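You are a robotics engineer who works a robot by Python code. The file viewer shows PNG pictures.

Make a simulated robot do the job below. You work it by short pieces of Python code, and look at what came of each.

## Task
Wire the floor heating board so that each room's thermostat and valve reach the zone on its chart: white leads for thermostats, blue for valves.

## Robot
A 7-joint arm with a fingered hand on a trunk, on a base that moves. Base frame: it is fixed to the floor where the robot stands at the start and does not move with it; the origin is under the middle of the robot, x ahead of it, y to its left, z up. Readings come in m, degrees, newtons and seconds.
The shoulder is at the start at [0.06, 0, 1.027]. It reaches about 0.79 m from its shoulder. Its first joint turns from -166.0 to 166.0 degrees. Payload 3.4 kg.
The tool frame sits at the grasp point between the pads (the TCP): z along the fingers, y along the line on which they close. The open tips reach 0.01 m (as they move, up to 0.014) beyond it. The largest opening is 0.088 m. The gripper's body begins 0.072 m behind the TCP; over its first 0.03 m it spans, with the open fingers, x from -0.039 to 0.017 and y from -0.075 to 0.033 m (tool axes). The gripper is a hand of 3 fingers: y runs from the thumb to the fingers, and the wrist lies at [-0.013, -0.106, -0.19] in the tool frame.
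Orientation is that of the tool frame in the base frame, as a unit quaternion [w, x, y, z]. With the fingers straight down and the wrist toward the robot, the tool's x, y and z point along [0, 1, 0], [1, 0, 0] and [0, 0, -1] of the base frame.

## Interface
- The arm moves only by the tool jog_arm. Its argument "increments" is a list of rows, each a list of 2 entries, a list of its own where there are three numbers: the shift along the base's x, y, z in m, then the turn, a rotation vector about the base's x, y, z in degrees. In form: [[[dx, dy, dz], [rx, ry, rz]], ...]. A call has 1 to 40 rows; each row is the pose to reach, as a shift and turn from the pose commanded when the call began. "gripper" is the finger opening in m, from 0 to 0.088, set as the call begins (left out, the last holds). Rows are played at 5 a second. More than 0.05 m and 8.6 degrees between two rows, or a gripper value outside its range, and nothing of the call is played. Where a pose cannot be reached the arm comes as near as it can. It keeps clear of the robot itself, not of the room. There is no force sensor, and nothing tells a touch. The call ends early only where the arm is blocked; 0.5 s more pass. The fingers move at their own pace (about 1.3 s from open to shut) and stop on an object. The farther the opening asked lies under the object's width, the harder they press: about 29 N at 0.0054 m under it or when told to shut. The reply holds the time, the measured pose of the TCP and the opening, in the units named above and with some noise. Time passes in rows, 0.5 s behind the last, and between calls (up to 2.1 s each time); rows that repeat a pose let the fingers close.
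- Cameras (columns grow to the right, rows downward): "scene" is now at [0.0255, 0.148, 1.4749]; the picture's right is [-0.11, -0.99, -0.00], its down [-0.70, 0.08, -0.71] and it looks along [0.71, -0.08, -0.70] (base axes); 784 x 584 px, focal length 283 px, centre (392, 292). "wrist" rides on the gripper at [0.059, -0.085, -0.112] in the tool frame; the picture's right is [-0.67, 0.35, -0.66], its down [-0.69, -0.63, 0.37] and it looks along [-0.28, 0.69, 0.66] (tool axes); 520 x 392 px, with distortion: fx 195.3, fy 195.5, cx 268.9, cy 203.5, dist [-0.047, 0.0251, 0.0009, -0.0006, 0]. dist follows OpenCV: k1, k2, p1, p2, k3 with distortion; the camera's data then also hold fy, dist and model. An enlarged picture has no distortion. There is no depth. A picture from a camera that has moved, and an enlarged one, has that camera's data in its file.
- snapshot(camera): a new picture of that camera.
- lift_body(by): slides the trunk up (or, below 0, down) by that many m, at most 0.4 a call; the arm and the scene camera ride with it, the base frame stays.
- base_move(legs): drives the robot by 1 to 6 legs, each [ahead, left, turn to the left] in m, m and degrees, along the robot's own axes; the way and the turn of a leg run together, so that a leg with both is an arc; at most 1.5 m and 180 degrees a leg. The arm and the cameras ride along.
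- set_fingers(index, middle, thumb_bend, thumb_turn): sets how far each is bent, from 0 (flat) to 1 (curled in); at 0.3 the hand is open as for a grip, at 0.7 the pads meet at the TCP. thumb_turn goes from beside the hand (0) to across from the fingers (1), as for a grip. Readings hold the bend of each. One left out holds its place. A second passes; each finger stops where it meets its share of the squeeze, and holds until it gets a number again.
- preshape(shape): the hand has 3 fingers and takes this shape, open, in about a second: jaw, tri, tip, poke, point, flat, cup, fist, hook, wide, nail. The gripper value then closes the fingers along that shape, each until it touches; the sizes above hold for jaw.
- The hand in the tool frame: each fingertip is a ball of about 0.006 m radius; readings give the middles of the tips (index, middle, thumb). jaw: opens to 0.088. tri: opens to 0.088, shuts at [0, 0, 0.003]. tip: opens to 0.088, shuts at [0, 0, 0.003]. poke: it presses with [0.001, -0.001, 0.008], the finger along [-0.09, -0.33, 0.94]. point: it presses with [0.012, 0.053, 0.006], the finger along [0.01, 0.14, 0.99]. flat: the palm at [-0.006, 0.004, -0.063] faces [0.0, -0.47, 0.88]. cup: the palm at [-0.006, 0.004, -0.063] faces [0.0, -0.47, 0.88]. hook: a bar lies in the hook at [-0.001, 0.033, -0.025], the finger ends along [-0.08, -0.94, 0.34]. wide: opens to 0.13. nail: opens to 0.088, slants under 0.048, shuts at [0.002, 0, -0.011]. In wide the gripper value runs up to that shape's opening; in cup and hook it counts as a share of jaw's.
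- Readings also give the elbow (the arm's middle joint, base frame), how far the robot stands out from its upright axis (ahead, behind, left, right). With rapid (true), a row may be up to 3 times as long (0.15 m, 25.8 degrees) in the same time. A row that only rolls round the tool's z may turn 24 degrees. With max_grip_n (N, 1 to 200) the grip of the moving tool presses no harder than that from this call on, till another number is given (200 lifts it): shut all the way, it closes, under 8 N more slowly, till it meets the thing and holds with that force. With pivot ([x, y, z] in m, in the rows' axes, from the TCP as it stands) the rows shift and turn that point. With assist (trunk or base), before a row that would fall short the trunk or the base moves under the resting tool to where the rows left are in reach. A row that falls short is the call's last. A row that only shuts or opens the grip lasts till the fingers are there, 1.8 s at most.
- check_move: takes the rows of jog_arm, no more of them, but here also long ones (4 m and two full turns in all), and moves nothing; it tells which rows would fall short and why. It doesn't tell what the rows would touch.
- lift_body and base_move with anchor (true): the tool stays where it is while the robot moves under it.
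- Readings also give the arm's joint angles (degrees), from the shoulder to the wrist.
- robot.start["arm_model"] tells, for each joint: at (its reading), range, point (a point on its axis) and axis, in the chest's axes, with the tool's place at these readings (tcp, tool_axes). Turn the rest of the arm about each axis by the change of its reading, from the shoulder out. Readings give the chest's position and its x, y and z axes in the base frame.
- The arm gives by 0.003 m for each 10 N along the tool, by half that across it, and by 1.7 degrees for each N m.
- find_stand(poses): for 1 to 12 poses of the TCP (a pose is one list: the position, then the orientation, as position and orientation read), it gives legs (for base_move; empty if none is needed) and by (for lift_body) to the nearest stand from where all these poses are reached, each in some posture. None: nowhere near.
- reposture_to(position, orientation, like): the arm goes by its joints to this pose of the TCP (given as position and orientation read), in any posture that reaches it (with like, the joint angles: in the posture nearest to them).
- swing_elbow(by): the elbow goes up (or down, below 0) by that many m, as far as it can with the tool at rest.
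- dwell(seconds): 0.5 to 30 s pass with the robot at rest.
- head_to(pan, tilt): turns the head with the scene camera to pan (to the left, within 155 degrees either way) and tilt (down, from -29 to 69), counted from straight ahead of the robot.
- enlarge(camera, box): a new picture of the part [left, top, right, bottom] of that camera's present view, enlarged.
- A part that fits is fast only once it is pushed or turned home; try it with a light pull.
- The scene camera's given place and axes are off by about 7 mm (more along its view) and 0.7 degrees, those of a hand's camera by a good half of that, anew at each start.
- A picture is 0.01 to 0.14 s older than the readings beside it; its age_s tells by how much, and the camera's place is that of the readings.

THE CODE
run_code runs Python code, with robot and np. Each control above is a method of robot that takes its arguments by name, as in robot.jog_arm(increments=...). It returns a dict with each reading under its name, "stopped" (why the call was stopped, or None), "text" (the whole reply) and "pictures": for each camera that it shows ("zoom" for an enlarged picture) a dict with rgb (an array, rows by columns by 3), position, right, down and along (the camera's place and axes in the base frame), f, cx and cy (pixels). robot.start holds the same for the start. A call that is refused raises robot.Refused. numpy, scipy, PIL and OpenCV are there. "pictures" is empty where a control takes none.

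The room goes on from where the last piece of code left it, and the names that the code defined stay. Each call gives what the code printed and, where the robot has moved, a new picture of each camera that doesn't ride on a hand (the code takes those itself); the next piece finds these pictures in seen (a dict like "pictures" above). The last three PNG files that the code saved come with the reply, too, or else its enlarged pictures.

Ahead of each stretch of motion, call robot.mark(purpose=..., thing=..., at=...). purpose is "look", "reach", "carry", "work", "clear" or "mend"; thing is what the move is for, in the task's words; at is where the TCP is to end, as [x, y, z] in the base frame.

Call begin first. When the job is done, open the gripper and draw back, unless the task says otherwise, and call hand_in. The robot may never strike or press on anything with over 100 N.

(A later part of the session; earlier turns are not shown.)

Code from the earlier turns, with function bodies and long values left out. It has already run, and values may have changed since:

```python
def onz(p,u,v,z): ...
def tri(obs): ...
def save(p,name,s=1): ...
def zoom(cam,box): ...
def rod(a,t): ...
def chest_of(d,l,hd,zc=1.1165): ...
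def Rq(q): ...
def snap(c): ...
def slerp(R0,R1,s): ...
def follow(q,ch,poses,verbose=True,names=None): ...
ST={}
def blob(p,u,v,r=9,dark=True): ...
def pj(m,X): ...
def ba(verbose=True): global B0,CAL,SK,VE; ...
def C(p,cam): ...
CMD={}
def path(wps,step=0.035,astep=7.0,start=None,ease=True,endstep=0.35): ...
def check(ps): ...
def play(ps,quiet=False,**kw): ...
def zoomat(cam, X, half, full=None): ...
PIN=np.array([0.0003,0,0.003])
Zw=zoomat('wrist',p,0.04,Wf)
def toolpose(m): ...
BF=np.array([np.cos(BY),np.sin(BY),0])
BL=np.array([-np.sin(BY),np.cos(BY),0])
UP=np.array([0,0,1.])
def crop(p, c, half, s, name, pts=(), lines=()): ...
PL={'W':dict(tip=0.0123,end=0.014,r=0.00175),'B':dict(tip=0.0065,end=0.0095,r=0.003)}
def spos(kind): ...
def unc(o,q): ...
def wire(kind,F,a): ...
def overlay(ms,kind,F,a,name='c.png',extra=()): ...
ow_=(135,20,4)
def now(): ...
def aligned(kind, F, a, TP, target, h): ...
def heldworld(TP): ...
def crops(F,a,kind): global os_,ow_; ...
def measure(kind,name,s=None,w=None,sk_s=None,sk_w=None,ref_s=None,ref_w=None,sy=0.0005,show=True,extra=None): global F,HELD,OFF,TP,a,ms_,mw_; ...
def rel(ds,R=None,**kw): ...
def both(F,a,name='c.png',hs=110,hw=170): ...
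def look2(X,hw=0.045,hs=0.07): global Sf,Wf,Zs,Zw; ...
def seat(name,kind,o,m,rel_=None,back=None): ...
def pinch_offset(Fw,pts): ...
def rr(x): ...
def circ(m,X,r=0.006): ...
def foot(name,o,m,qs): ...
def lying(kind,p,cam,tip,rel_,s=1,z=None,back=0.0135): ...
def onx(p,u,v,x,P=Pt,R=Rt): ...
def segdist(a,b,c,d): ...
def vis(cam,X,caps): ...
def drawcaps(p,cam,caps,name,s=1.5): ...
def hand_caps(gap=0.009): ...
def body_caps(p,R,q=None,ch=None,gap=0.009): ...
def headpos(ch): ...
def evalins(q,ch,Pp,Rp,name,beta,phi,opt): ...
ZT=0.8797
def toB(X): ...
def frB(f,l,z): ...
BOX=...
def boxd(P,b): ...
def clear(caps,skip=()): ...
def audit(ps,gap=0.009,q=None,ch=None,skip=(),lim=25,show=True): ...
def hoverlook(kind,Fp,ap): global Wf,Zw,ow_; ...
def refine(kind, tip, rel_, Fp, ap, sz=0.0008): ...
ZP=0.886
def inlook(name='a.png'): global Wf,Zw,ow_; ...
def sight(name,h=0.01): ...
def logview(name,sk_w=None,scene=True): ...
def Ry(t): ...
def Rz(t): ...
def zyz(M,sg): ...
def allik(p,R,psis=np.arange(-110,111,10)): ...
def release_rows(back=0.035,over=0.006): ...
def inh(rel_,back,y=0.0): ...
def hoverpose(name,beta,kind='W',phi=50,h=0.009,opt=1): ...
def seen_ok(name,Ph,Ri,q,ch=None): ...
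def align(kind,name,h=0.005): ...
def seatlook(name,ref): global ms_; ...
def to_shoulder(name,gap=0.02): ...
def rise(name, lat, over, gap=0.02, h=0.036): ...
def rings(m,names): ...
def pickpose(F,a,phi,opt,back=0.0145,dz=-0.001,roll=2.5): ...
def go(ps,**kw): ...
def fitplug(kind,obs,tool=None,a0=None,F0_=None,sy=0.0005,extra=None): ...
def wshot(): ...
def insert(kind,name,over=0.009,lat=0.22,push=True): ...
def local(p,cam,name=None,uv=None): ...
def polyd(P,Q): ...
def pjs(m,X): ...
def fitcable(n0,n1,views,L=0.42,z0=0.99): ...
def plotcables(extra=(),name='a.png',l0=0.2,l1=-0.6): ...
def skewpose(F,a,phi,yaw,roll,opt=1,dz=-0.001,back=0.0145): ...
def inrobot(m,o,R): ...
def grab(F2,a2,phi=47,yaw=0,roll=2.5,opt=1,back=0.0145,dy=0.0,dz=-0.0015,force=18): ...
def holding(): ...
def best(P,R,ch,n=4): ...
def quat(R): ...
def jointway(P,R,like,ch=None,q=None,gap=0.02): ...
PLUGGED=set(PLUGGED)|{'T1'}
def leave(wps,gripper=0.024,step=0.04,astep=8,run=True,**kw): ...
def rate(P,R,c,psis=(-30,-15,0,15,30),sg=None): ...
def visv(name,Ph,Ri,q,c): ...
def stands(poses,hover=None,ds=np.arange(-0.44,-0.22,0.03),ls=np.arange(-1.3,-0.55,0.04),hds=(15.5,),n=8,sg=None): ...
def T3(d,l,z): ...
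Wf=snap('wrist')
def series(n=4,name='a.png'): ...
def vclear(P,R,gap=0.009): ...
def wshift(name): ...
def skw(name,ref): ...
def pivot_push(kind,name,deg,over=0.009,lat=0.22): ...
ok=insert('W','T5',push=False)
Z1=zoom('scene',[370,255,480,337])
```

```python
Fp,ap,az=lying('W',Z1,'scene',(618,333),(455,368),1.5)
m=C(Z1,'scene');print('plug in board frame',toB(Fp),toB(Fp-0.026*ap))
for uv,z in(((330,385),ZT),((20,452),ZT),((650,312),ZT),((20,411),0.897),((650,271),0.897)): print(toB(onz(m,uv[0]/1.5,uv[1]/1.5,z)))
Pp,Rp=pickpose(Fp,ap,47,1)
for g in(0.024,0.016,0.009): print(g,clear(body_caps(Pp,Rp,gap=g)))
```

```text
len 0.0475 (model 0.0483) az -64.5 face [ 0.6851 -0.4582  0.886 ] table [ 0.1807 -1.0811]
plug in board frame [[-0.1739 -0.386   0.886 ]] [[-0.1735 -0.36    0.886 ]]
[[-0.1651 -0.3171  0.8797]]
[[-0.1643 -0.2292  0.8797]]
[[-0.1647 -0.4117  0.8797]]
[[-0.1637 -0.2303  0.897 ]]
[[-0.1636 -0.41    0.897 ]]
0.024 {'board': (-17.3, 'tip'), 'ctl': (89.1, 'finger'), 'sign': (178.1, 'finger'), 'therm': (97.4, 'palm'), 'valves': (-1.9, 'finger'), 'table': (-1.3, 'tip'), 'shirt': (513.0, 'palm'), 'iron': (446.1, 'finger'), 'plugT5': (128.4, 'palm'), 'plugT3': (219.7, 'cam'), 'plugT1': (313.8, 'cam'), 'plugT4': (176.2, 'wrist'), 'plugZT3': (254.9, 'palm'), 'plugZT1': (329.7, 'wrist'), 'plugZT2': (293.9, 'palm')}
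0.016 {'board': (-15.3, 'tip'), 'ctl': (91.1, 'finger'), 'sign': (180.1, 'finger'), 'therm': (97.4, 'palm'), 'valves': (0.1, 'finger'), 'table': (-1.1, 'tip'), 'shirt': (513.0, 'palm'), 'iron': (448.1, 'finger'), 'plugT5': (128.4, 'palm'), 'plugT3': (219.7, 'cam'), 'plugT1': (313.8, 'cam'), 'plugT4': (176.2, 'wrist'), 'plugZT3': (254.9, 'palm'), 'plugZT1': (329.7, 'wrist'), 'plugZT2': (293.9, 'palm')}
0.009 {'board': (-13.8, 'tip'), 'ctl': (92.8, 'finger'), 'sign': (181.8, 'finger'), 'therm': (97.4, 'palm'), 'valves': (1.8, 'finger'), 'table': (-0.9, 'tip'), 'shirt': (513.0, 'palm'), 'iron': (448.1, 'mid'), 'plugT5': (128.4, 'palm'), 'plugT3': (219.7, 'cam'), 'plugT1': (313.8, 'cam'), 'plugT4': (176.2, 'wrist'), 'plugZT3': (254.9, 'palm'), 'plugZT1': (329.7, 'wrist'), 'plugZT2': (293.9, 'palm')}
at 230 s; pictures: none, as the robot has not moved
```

```python
BOX['board']=(-0.1645,)+BOX['board'][1:]
for uv in((455,368),(400,381),(350,397),(280,423),(200,458),(100,500),(0,542)): print('W',toB(onz(m,uv[0]/1.5,uv[1]/1.5,0.883)))
for uv in((97,697),(250,650),(450,592),(600,577),(750,603)): print('B2',toB(onz(m,uv[0]/1.5,uv[1]/1.5,0.883)))
def dirv(az): return np.array([np.cos(np.radians(az)),np.sin(np.radians(az)),0])
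_,Rk=pickpose(Fp,dirv(-35),47,1);IT=np.array([0.0003,0.0186,0.0026])
def idx(f,l,z): return frB(f,l,z)-Rk@IT
for f,l in((-0.1745,-0.27),(-0.176,-0.26),(-0.177,-0.25),(-0.2,-0.335)):
    P=idx(f,l,0.8875);c=clear(body_caps(P,Rk,gap=0.024));print(f,l,{k:v for k,v in c.items() if v[0]<25},'thumb',toB(P+Rk@[0,-0.0184,0.0028]))
```

```text
W [[-0.1712 -0.3513  0.883 ]]
W [[-0.1714 -0.3352  0.883 ]]
W [[-0.173  -0.3203  0.883 ]]
W [[-0.1764 -0.2993  0.883 ]]
W [[-0.1819 -0.2751  0.883 ]]
W [[-0.1881 -0.2457  0.883 ]]
W [[-0.1941 -0.2168  0.883 ]]
B2 [[-0.2477 -0.2296  0.883 ]]
B2 [[-0.2447 -0.271   0.883 ]]
B2 [[-0.2417 -0.3264  0.883 ]]
B2 [[-0.2479 -0.3658  0.883 ]]
B2 [[-0.2663 -0.4006  0.883 ]]
-0.1745 -0.27 {'board': (0.8, 'finger'), 'table': (0.1, 'tip')} thumb [[-0.2067 -0.2881  0.8859]]
-0.176 -0.26 {'board': (2.3, 'finger'), 'table': (0.1, 'tip')} thumb [[-0.2082 -0.2781  0.8859]]
-0.177 -0.25 {'board': (3.3, 'finger'), 'table': (0.1, 'tip')} thumb [[-0.2092 -0.2681  0.8859]]
-0.2 -0.335 {'table': (0.1, 'tip')} thumb [[-0.2322 -0.3531  0.8859]]
at 230 s; pictures: none, as the robot has not moved
```

```python
P0=idx(-0.177,-0.238,0.8875)
ps=leave([(P0+UP*0.10,slerp(CMD['R'],Rk,0.8)),(P0+UP*0.025,Rk)],run=False,skip=('T5',));print(check(ps))
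Q=audit(ps,gap=0.02,skip=('T5',));print(np.round(Q[::2]))
```

```text
rows 20 end q [ -47.   28.  -16.  128. -133.   33.  110.] err 0.0001 margin 18 max dq 13 min|q6| 0 {'board': (14.8, 'tip', 19), 'ctl': (24.8, 'finger', 0), 'therm': (2.6, 'tip', 0), 'valves': (0.7, 'mid', 0)}
every row is in reach
fingertips at the last pose, as now bent (base frame): [[0.613, -0.337, 0.911], [0.581, -0.329, 0.955], [0.603, -0.352, 0.913]]
rows 20 end q [ -47.   28.  -16.  128. -133.   33.  110.] err 0.0001 margin 18 max dq 13 min|q6| 0 {'board': (14.8, 'tip', 19), 'ctl': (24.8, 'finger', 0), 'therm': (2.6, 'tip', 0), 'valves': (0.7, 'mid', 0)}
[[ -10.   39.    4.  104.  -57.  -24.  103.]
 [  -7.   38.    6.  104.  -58.  -23.  103.]
 [  -1.   34.   10.  106.  -68.  -22.  110.]
 [   0.   27.   12.  106.  -88.  -18.  126.]
 [  -7.   23.    7.  108. -101.  -13.  128.]
 [ -18.   17.   -3.  114. -109.   -8.  125.]
 [ -36.   13.  -19.  120. -114.   -3.  120.]
 [ -54.   11.  -33.  126. -110.    5.  105.]
 [ -55.   12.  -29.  128. -115.   15.   99.]
 [ -49.   24.  -19.  129. -131.   28.  109.]]
at 230 s; pictures: scene
```

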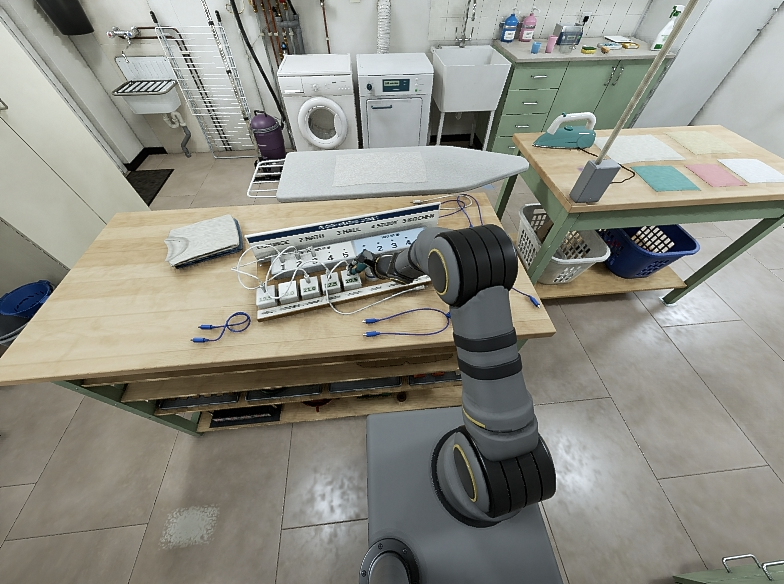

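```python
robot.mark(purpose='clear',thing='white plug in the STUDY thermostat',at=(P0+UP*0.025).tolist())
go(ps,gripper=0.024);print(ST['fingertips'])
Wf=snap('wrist');Zw=zoomat('wrist',frB(-0.185,-0.26,0.89),0.09,Wf);m=C(Zw,'wrist')
cab=[frB(f,l,0.883) for f,l in((-0.1712,-0.3513),(-0.173,-0.3203),(-0.1764,-0.2993),(-0.1819,-0.2751),(-0.1881,-0.2457),(-0.1941,-0.2168))]
t=np.linspace(0,6.3,20)
crop(Zw,(260,196),196,2,'a.png',lines=[[pj(m,X) for X in cab],[pj(m,frB(-0.1645,l,0.897)) for l in(-0.2,-0.4)],[pj(m,frB(-0.177+0.006*np.cos(x),-0.238+0.006*np.sin(x),0.886)) for x in t]])
Sf=snap('scene');save(zoomat('scene',SK['T5']-0.03*BF,0.16,Sf),'c.png',1.5)
```

```text
t 234.3 rows 20 stop None pos [ 0.6066 -0.3435  0.9142] err mm [ 1.6 -2.3  0.4] deg 0.4 gap 0.0255 q [-67.0, 32.8, -37.0, 128.6, -141.5, 25.7, 126.2]
[[0.0001, 0.0175, 0.0027], [-0.0066, -0.0029, -0.0402], [-0.0001, -0.0192, 0.002]]
at 234 s; pictures: scene, a.png, c.png
```

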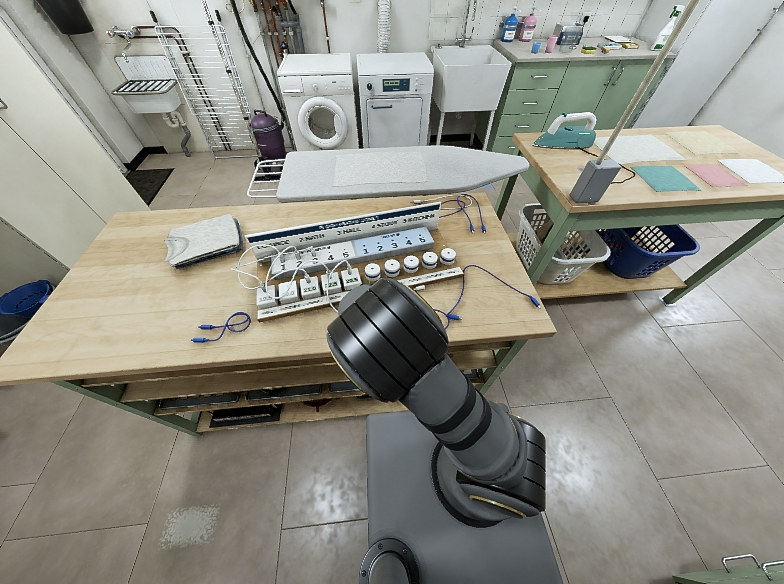

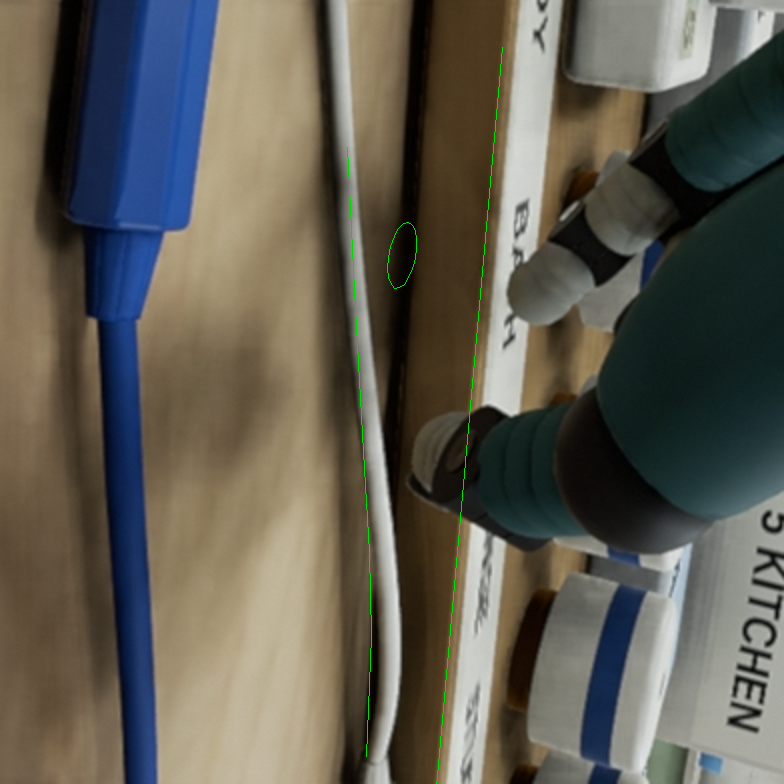

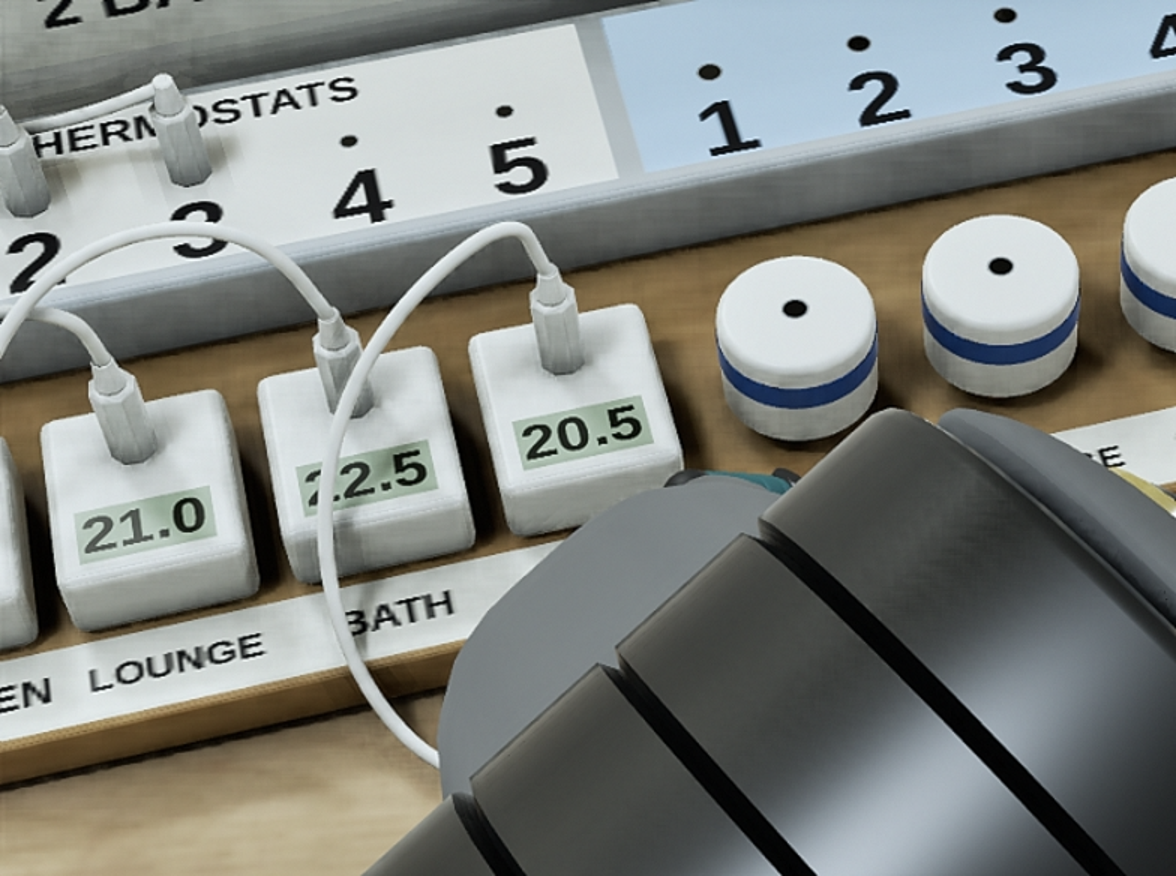

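```python
robot.mark(purpose='work',thing='draw the free white plug away from the board',at=idx(-0.208,-0.335,0.8875).tolist())
ps=path([(P0+UP*0.008,Rk),(idx(-0.178,-0.240,0.888),Rk),(idx(-0.192,-0.268,0.888),Rk),(idx(-0.205,-0.312,0.888),Rk),(idx(-0.210,-0.335,0.888),Rk)],step=0.014)
audit(ps,gap=0.024,lim=6);go(ps)
Wf=snap('wrist');Zw=zoomat('wrist',frB(-0.2,-0.35,0.89),0.08,Wf);save(Zw,'a.png',2)
Sf=snap('scene');Z1=zoomat('scene',frB(-0.2,-0.35,0.89),0.12,Sf);save(Z1,'c.png',1.5)
```

```text
rows 11 end q [  -5.   27.    9.  139. -160.   44.  115.] err 0.0001 margin 4 max dq 6 min|q6| 29 {'board': (4.3, 'finger', 1), 'table': (0.6, 'tip', 2)}
t 237.1 rows 11 stop None pos [ 0.6195 -0.4438  0.8906] err mm [ 1.3 -1.   1.3] deg 0.2 gap 0.0255 q [-22.3, 26.4, -8.5, 139.3, -164.0, 41.1, 124.6]
at 237 s; pictures: scene, a.png, c.png
```

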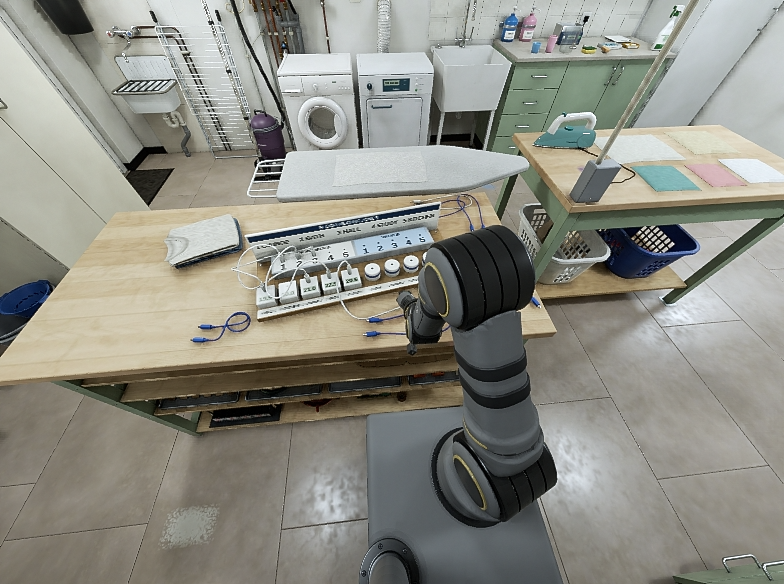

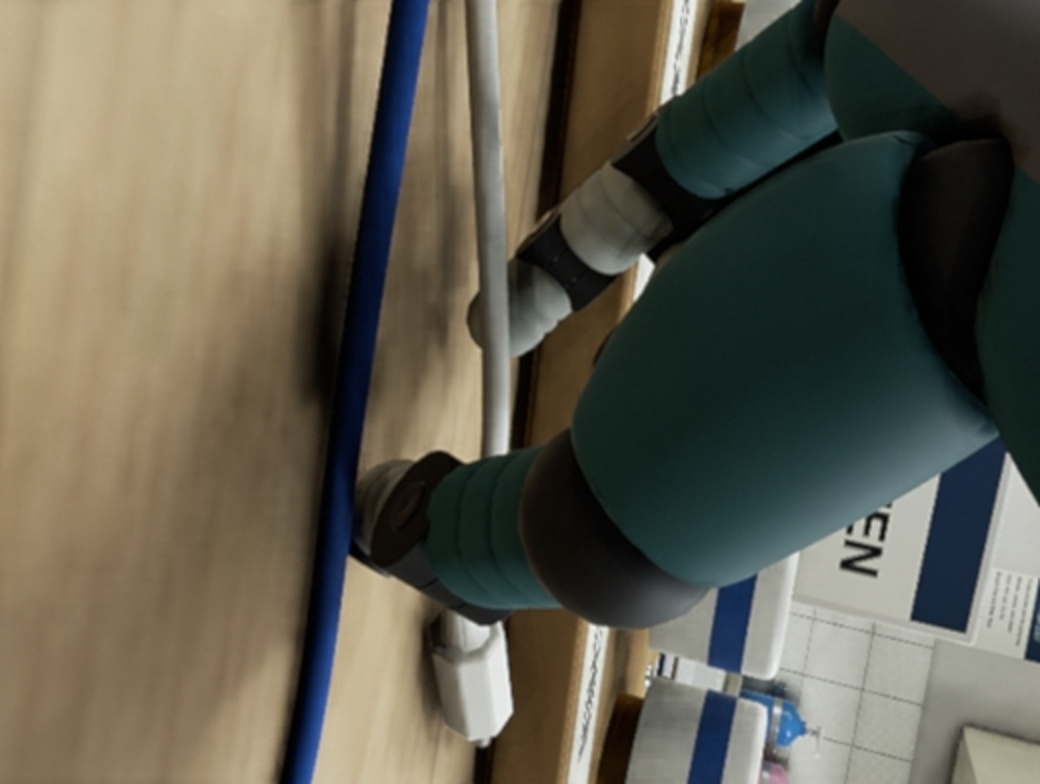

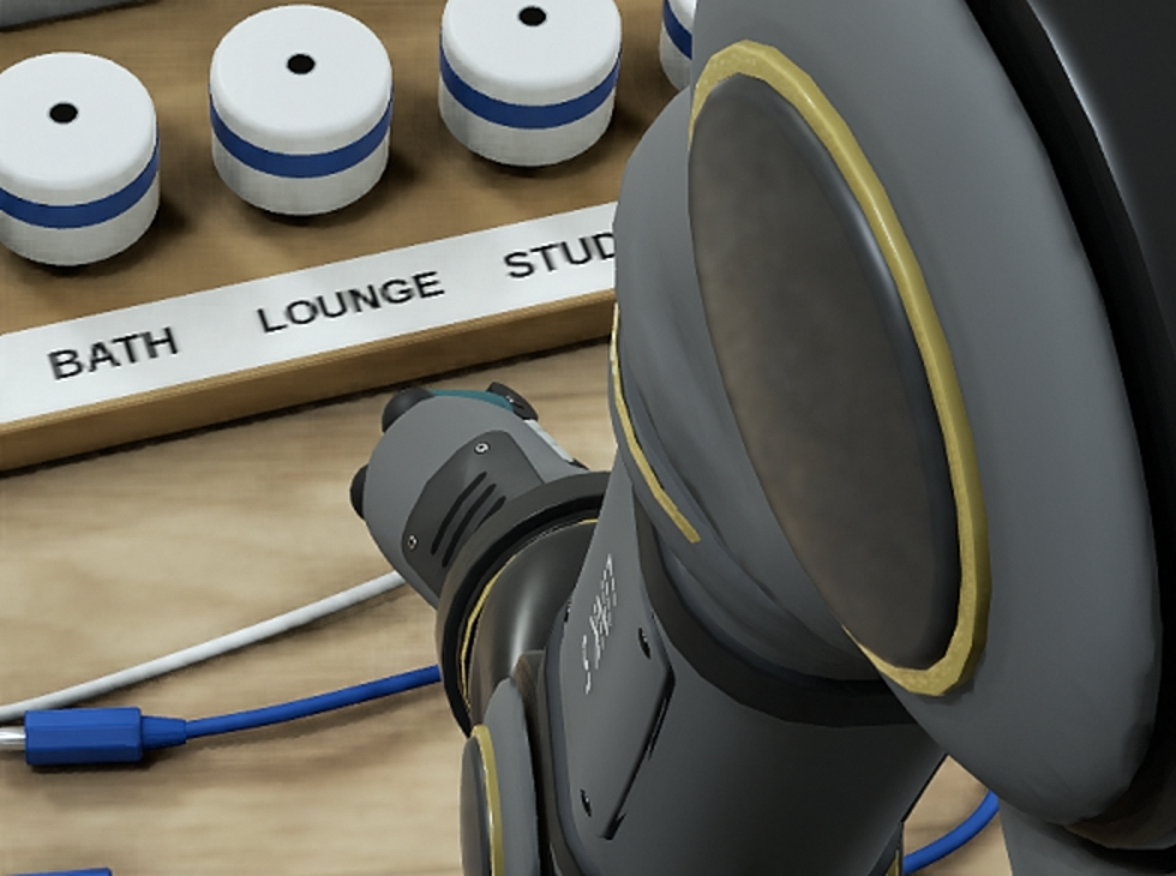

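```python
m=C(Zw,'wrist');print(m['position'],m['f'])
for uv in((470,637),(478,722),(483,741)): X=onz(m,uv[0]/2,uv[1]/2,ZP);print(toB(X),'px per 12.5mm',0.0125*m['f']/((X-m['position'])@m['along'])*2)
Z2=zoomat('wrist',onz(m,237,342,ZP),0.03,Wf);save(Z2,'a.png',2)
```

```text
[ 0.4712 -0.4525  0.9326] 571.9
[[-0.1996 -0.395   0.886 ]] px per 12.5mm 74.91911623379114
[[-0.1884 -0.4189  0.886 ]] px per 12.5mm 69.0757038406817
[[-0.1833 -0.4264  0.886 ]] px per 12.5mm 66.9478559546583
at 237 s; pictures: a.png
```

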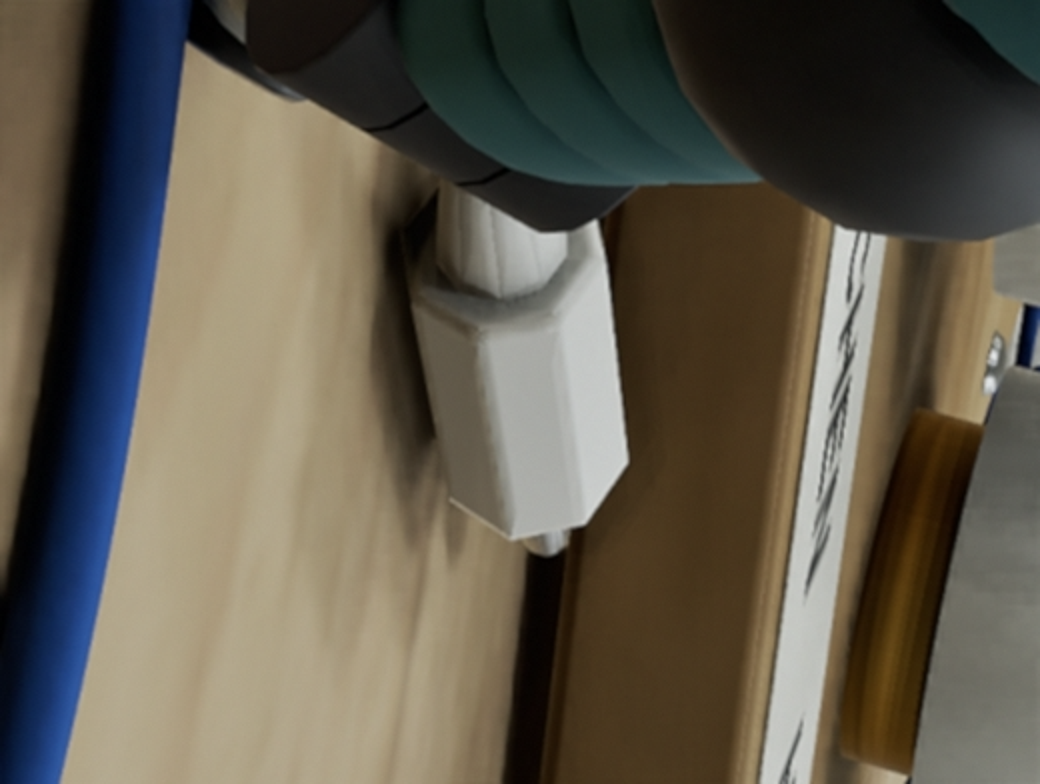

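```python
m2=C(Z2,'wrist');Bk=onz(m2,505/2,255/2,ZP);Tp=onz(m2,546/2,538/2,ZP);ap=(Tp-Bk)/np.linalg.norm(Tp-Bk);print(np.linalg.norm(Tp-Bk),np.degrees(np.arctan2(ap[1],ap[0])))
Fp=(Bk+0.026*ap+Tp-0.0123*ap)/2;print(toB(Fp));Pp,Rp=pickpose(Fp,ap,47,1)
ps=path([(CMD['p']+UP*0.022+0.012*ap,Rk),(Pp+UP*0.03,Rp)],step=0.02);Q=audit(ps,gap=0.022);print(check(ps+[(Pp,Rp)]))
q0=np.array(ST['joint angles']);Ph,Ri=hoverpose('ZT4',68,'W',48)
for st in((-0.35,-1.08),(-0.39,-1.08),(-0.37,-0.98),(-0.35,-0.95),(-0.39,-0.98)):
    c=chest_of(*st,15,1.1067);print(st)
    o=follow(q0,c,[(Pp+UP*0.03,Rp),(Pp,Rp),(Pp+UP*0.12+0.04*BF+0.05*BL,slerp(Rp,Ri,0.4)),(Ph+UP*0.07,Ri),(Ph,Ri)]);seen_ok('ZT4',Ph,Ri,o[-1][0],c)
```

```text
0.03677213109992856 -35.2130041128077
[[-0.1897 -0.4154  0.886 ]]
rows 6 end q [  34.   29.   37.  133. -163.   36.   97.] err 0.0093 margin 0 max dq 16 min|q6| 36 {'board': (19.3, 'tip', 5), 'table': (9.9, 'tip', 0)}
every row is in reach
fingertips at the last pose, as now bent (base frame): [[0.684, -0.471, 0.886], [0.651, -0.475, 0.921], [0.661, -0.5, 0.885]]
(-0.35, -1.08)
   0 [  36.   29.   37.  134. -164.   36.   98.] err 0.0048 0.0553 m 0 elbow [ 0.38 -0.62  1.32]
   1 [  44.   41.   45.  132. -164.   43.   86.] err 0.0013 0.0071 m 0 elbow [ 0.41 -0.66  1.29]
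   2 [  42.   17.   46.  120. -108.    0.   84.] err 0.0000 0.0000 m 9 elbow [ 0.33 -0.61  1.35]
   3 [ -22.   41.   -6.   79. -100.  -16.  157.] err 0.0001 0.0001 m 15 elbow [ 0.39 -0.47  1.28]
   4 [-15.  49.   5.  79. -69. -12. 118.] err 0.0000 0.0001 m 33 elbow [ 0.42 -0.47  1.25]
vis [(np.float64(12.9), 'finger'), (np.float64(6.0), 'finger'), (np.float64(0.9), 'cam')]
(-0.39, -1.08)
   0 [  26.   32.   29.  124. -164.   31.   99.] err 0.0009 0.0402 m 0 elbow [ 0.36 -0.61  1.31]
   1 [  33.   41.   35.  123. -164.   37.   92.] err 0.0001 0.0007 m 0 elbow [ 0.38 -0.63  1.29]
   2 [  11.   20.   13.  110. -114.   -6.   95.] err 0.0000 0.0000 m 9 elbow [ 0.31 -0.58  1.34]
   3 [ -29.   52.  -22.   62. -102.  -25.  170.] err 0.0001 0.0001 m 2 elbow [ 0.37 -0.45  1.24]
   4 [-25.  58. -14.  63. -88. -20. 151.] err 0.0001 0.0001 m 11 elbow [ 0.38 -0.45  1.21]
vis [(np.float64(14.3), 'finger'), (np.float64(7.3), 'finger'), (np.float64(5.2), 'cam')]
(-0.37, -0.98)
   0 [  73.   50.   61.  126. -164.   27.   64.] err 0.0002 0.1061 m 0 elbow [ 0.32 -0.66  1.26]
   1 [  76.   64.   63.  124. -162.   32.   50.] err 0.0000 0.0000 m 1 elbow [ 0.33 -0.69  1.21]
   2 [ 76.  47.  76. 111. -73.  18.  19.] err 0.0000 0.0000 m 18 elbow [ 0.31 -0.65  1.28]
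   3 [ 32.  59.  63.  79. -54.  16.  62.] err 0.0000 0.0000 m 40 elbow [ 0.42 -0.53  1.23]
   4 [ 28.  63.  54.  80. -57.   6.  65.] err 0.0000 0.0000 m 55 elbow [ 0.43 -0.52  1.21]
vis [(np.float64(14.3), 'finger'), (np.float64(7.7), 'finger'), (np.float64(12.4), 'finger')]
(-0.35, -0.95)
   0 [  84.   54.   65.  128. -164.   24.   56.] err 0.0002 0.1554 m 0 elbow [ 0.31 -0.65  1.25]
   1 [  86.   68.   66.  126. -161.   29.   40.] err 0.0000 0.0000 m 2 elbow [ 0.31 -0.68  1.19]
   2 [ 84.  48.  80. 114. -67.  18.   8.] err 0.0000 0.0002 m 21 elbow [ 0.3  -0.63  1.28]
   3 [ 39.  55.  63.  87. -45.  13.  55.] err 0.0000 0.0000 m 37 elbow [ 0.41 -0.52  1.24]
   4 [ 35.  60.  54.  87. -48.   3.  56.] err 0.0000 0.0000 m 58 elbow [ 0.43 -0.51  1.22]
vis [(np.float64(14.1), 'finger'), (np.float64(7.7), 'finger'), (np.float64(12.7), 'finger')]
(-0.39, -0.98)
   0 [  68.   49.   57.  121. -164.   25.   67.] err 0.0002 0.0870 m 0 elbow [ 0.32 -0.65  1.26]
   1 [  71.   62.   60.  120. -162.   30.   53.] err 0.0000 0.0000 m 2 elbow [ 0.32 -0.68  1.21]
   2 [  30.   23.   18.  106. -116.  -16.   86.] err 0.0000 0.0007 m 19 elbow [ 0.3  -0.52  1.33]
   3 [  -9.   46.   -4.   71. -106.  -26.  156.] err 0.0000 0.0000 m 16 elbow [ 0.36 -0.42  1.26]
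   4 [ -5.  53.   1.  72. -93. -23. 138.] err 0.0000 0.0000 m 25 elbow [ 0.38 -0.42  1.24]
vis [(np.float64(15.0), 'finger'), (np.float64(8.3), 'finger'), (np.float64(12.3), 'finger')]
at 237 s; pictures: scene
```

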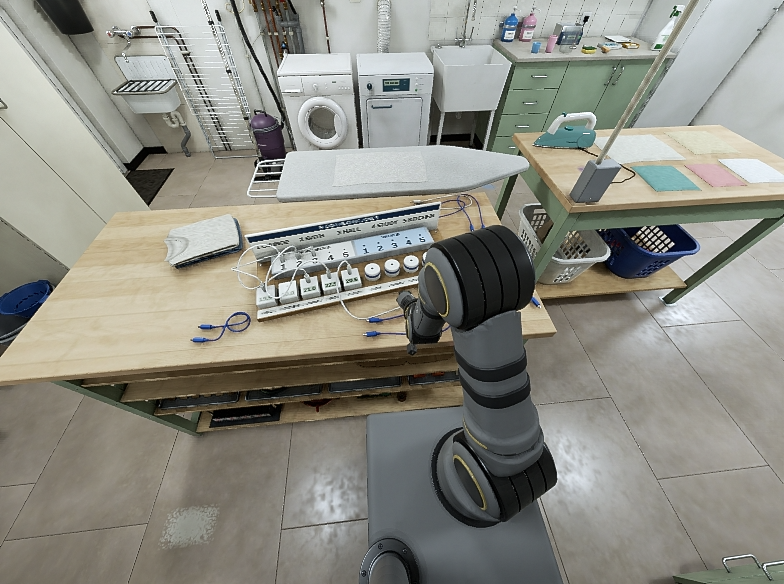

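```python
robot.mark(purpose='reach',thing='free plug of the white STUDY lead',at=(Pp+UP*0.03).tolist())
ps=path([(CMD['p']+UP*0.008+0.008*BF,Rk),(CMD['p']+UP*0.027+0.016*ap+0.008*BF,Rk),(Pp+UP*0.03,Rp)],step=0.014);audit(ps,gap=0.022);go(ps,gripper=0.021)
print(ST['fingertips']);hoverlook('W',Fp,ap)
Sf=snap('scene');Z1=zoomat('scene',Fp,0.1,Sf);save(Z1,'c.png',1.5)
```

```text
rows 8 end q [  35.   29.   38.  133. -163.   36.   97.] err 0.0029 margin 0 max dq 10 min|q6| 36 {'board': (19.3, 'tip', 7), 'table': (5.4, 'tip', 0)}
t 239.2 rows 8 stop None pos [ 0.6718 -0.4855  0.9187] err mm [ 1.4 -3.2  1.3] deg 0.2 gap 0.0202 q [34.5, 29.0, 36.9, 133.0, -164.1, 35.1, 97.4]
[[-0.0005, 0.0173, 0.0026], [-0.0066, -0.0029, -0.0402], [0.0003, -0.0168, 0.0029]]
at 239 s; pictures: scene, a.png, c.png
```

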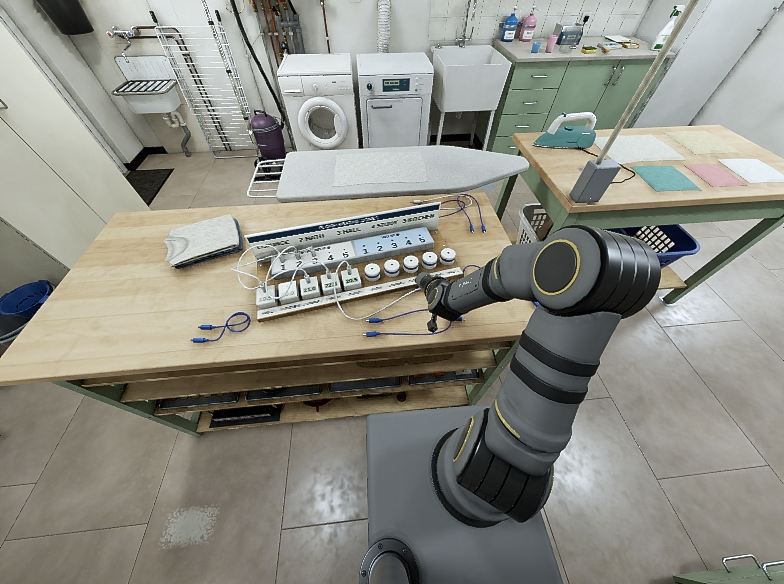

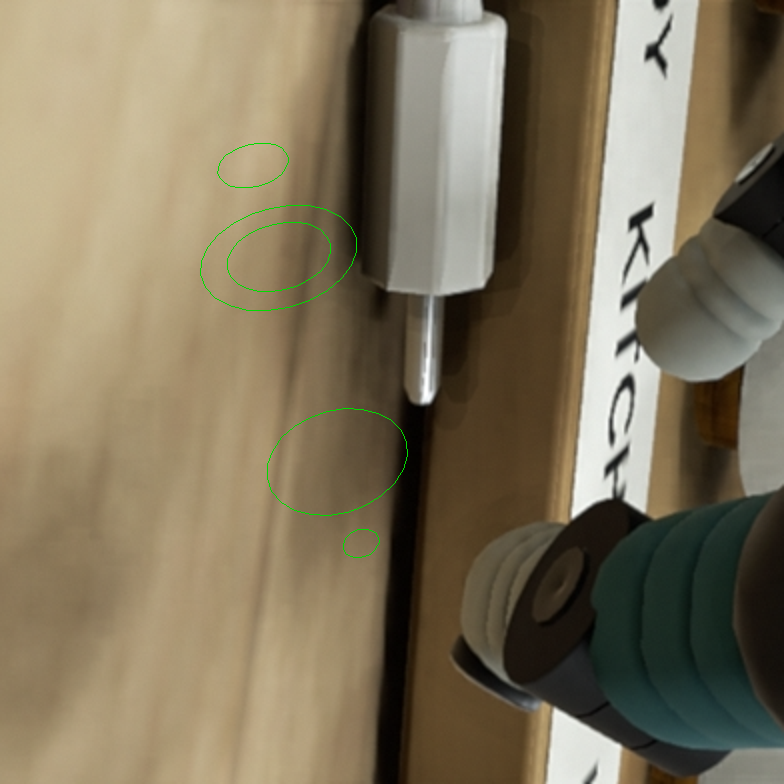

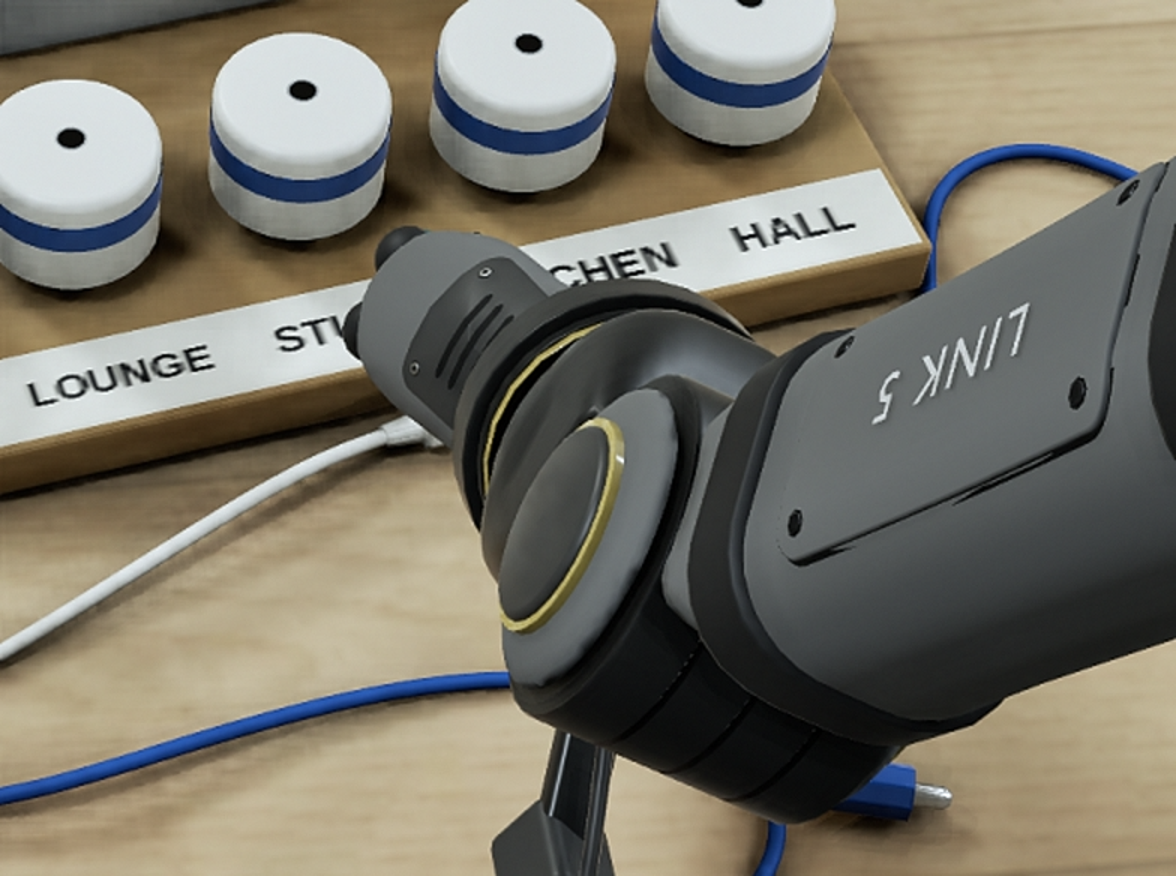

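```python
ms=C(Z1,'scene');mw=C(Zw,'wrist')
print('tip',toB(onz(mw,*unc(ow_,(422,390)),ZP)),'back',toB(onz(mw,*unc(ow_,(438,15)),ZP)))
for uv in((388,435),(345,450),(300,472),(200,528),(100,596),(0,655)): print('W',toB(onz(ms,uv[0]/1.5,uv[1]/1.5,0.886)))
Z2=zoomat('wrist',frB(-0.185,-0.32,0.886),0.09,Wf);m2=C(Z2,'wrist')
crop(Z2,(260,196),196,2,'a.png',lines=[[pj(m2,onz(ms,u/1.5,v/1.5,z)) for u,v in((388,435),(345,450),(300,472),(200,528),(100,596),(0,655))] for z in(0.882,0.89)])
```

```text
tip [[-0.1724 -0.4139  0.886 ]] back [[-0.1746 -0.3751  0.886 ]]
W [[-0.1769 -0.3667  0.886 ]]
W [[-0.1785 -0.3551  0.886 ]]
W [[-0.1819 -0.3424  0.886 ]]
W [[-0.1915 -0.314   0.886 ]]
W [[-0.2042 -0.2853  0.886 ]]
W [[-0.2141 -0.2581  0.886 ]]
at 239 s; pictures: a.png
```

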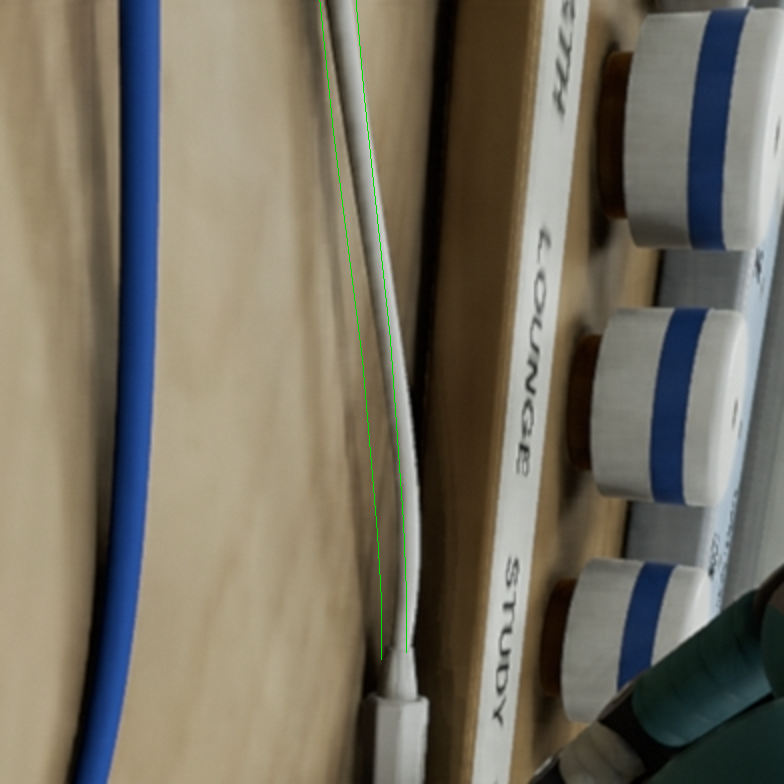

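```python
IT=np.array([0.0,0.0170,0.0026]);_,Rk=pickpose(Fp,dirv(-38),47,1);now()
robot.mark(purpose='mend',thing='draw the free white plug from the board again and pinch it',at=idx(-0.204,-0.375,0.8875).tolist())
ps=path([(idx(-0.1775,-0.338,0.908),Rk),(idx(-0.177,-0.334,0.8885),Rk),(idx(-0.196,-0.350,0.8875),Rk),(idx(-0.203,-0.376,0.8875),Rk)],step=0.016)
audit(ps,gap=0.021,lim=6);go(ps)
Wf=snap('wrist');Zw=zoomat('wrist',CMD['p'],0.06,Wf);save(Zw,'a.png',2)
Sf=snap('scene');Z1=zoomat('scene',frB(-0.2,-0.38,0.89),0.1,Sf);save(Z1,'c.png',1.5)
```

```text
rows 10 end q [  45.   44.   51.  137. -157.   51.   82.] err 0.0001 margin 2 max dq 6 min|q6| 37 {'board': (5.2, 'finger', 5), 'table': (0.1, 'tip', 6)}
t 241.7 rows 10 stop None pos [ 0.6423 -0.4742  0.8893] err mm [-0.3  0.3  0.6] deg 0.3 gap 0.0224 q [28.2, 34.0, 35.3, 136.6, -158.6, 46.4, 96.9]
at 242 s; pictures: scene, a.png, c.png
```

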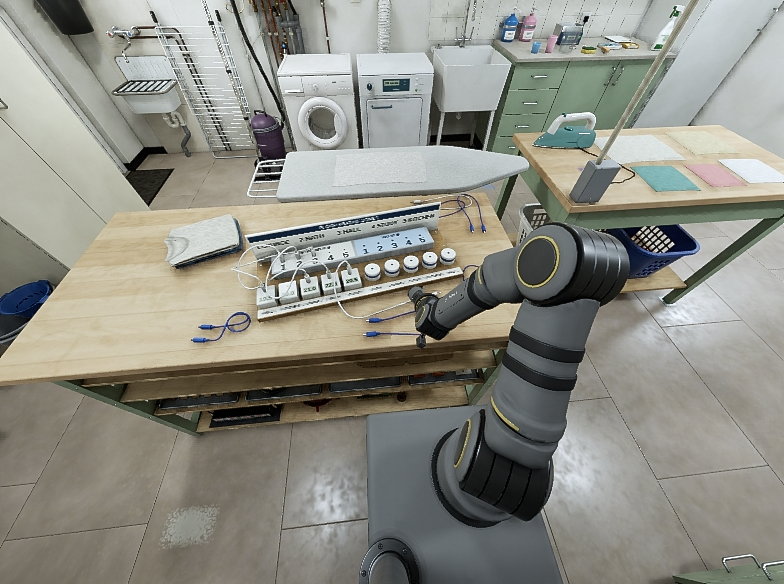

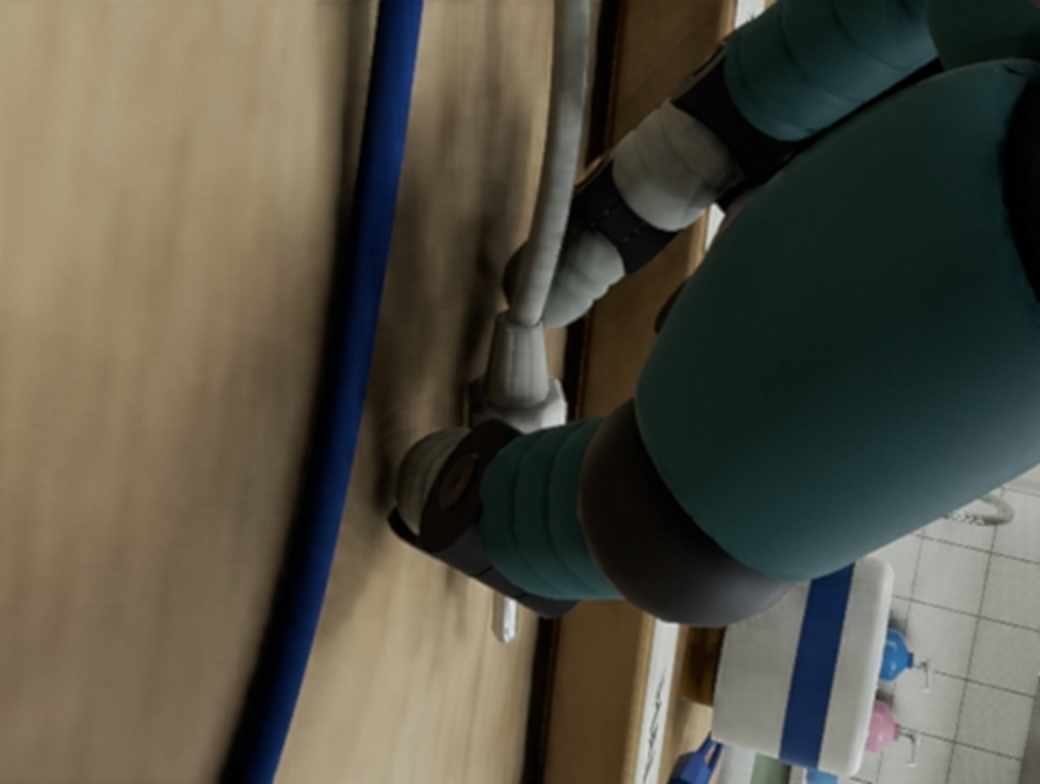

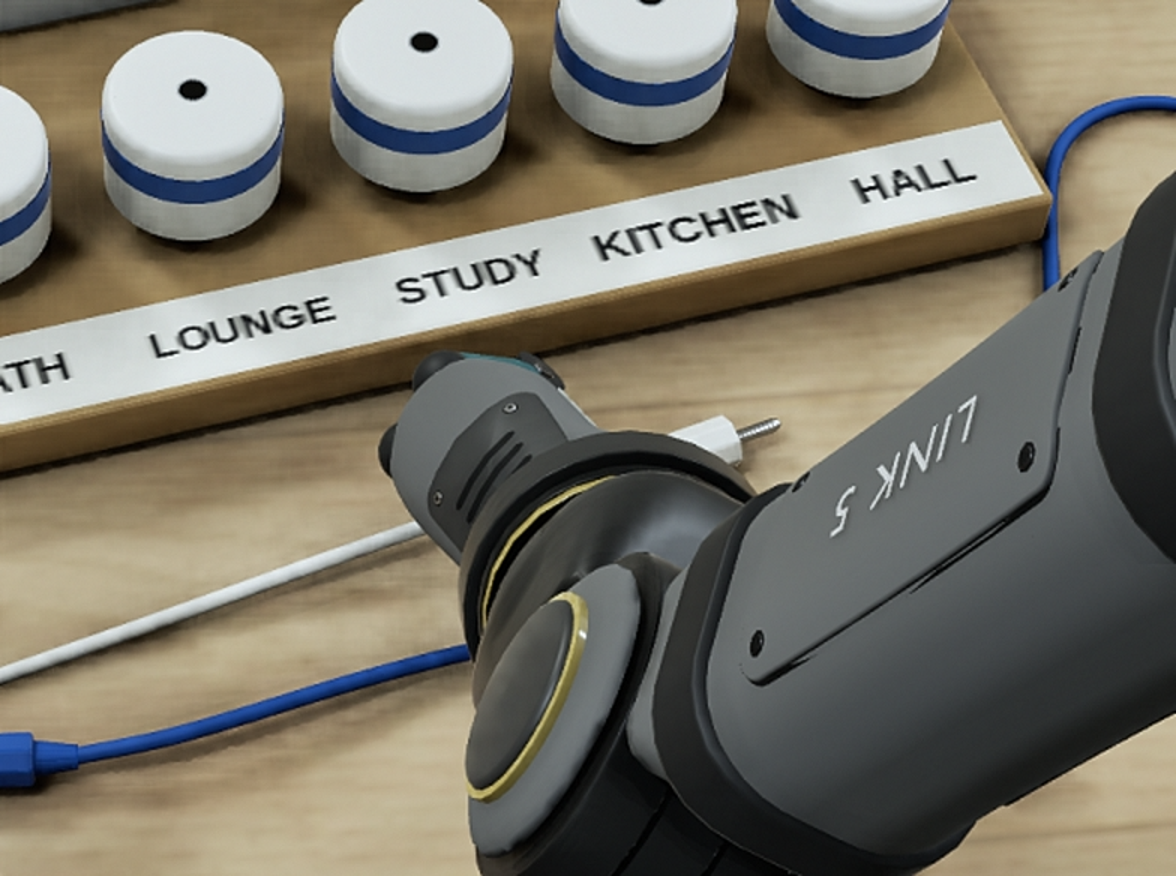

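```python
ms=C(Z1,'scene');mw=C(Zw,'wrist')
Tp=onz(ms,773/1.5,424/1.5,ZP);Tw=onz(mw,505/2,632/2,ZP);Rl=onz(mw,521/2,316/2,ZP);Fc=onz(ms,730/1.5,439/1.5,ZP)
print('tip',toB(Tp),toB(Tw),'rel',toB(Rl),'face',toB(Fc));print(tri([(ms,773/1.5,424/1.5),(mw,505/2,632/2)]))
for A_,B_ in((Tw,Rl),(Tp,Fc),(Tp,Rl)): d=A_-B_;print(np.linalg.norm(d),np.degrees(np.arctan2(d[1],d[0])))
p,R=toolpose(Zw);print('index',toB(p+R@np.array(ST['fingertips'][0])),'thumb',toB(p+R@np.array(ST['fingertips'][2])))
```

```text
tip [[-0.2053 -0.4248  0.886 ]] [[-0.2079 -0.4228  0.886 ]] rel [[-0.2131 -0.3753  0.886 ]] face [[-0.2068 -0.413   0.886 ]]
(array([ 0.6747, -0.507 ,  0.885 ]), [5.8231524864126e-07, 5.823152486381365e-07])
0.047764743091531954 -57.50501031830968
0.01185432224016667 -56.80878075196971
0.05001574870270941 -54.870739068634784
index [[-0.2037 -0.3737  0.8872]] thumb [[-0.2329 -0.3889  0.8862]]
at 242 s; pictures: none, as the robot has not moved
```

```python
ap=dirv(-57);nrm=np.cross(UP,ap);_,Rp=pickpose(Fp,ap,47,1)
I0=CMD['p']+CMD['R']@IT;R0=CMD['R'].copy()
ps=[]
for s,n_,k in((0.002,0.0005,0.3),(0.004,0.001,0.65),(0.006,0.002,1),(0.016,0.0065,1),(0.0235,0.004,1)):
    R=slerp(R0,Rp,k);ps.append((I0+ap*s+nrm*n_-R@IT,R))
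audit(ps,gap=0.021,lim=8);go(ps)
Wf=snap('wrist');Zw=zoomat('wrist',CMD['p'],0.05,Wf);save(Zw,'a.png',2)
Sf=snap('scene');Z1=zoomat('scene',frB(-0.2,-0.40,0.89),0.1,Sf);save(Z1,'c.png',1.5)
```

```text
rows 5 end q [  21.   38.   35.  129. -133.   54.   92.] err 0.0000 margin 10 max dq 10 min|q6| 50 {'table': (0.1, 'tip', 0)}
t 243.5 rows 5 stop None pos [ 0.656  -0.4868  0.8913] err mm [0.6 0.6 2.6] deg 0.4 gap 0.0234 q [20.1, 37.4, 34.6, 128.8, -132.2, 54.6, 91.1]
at 244 s; pictures: scene, a.png, c.png
```

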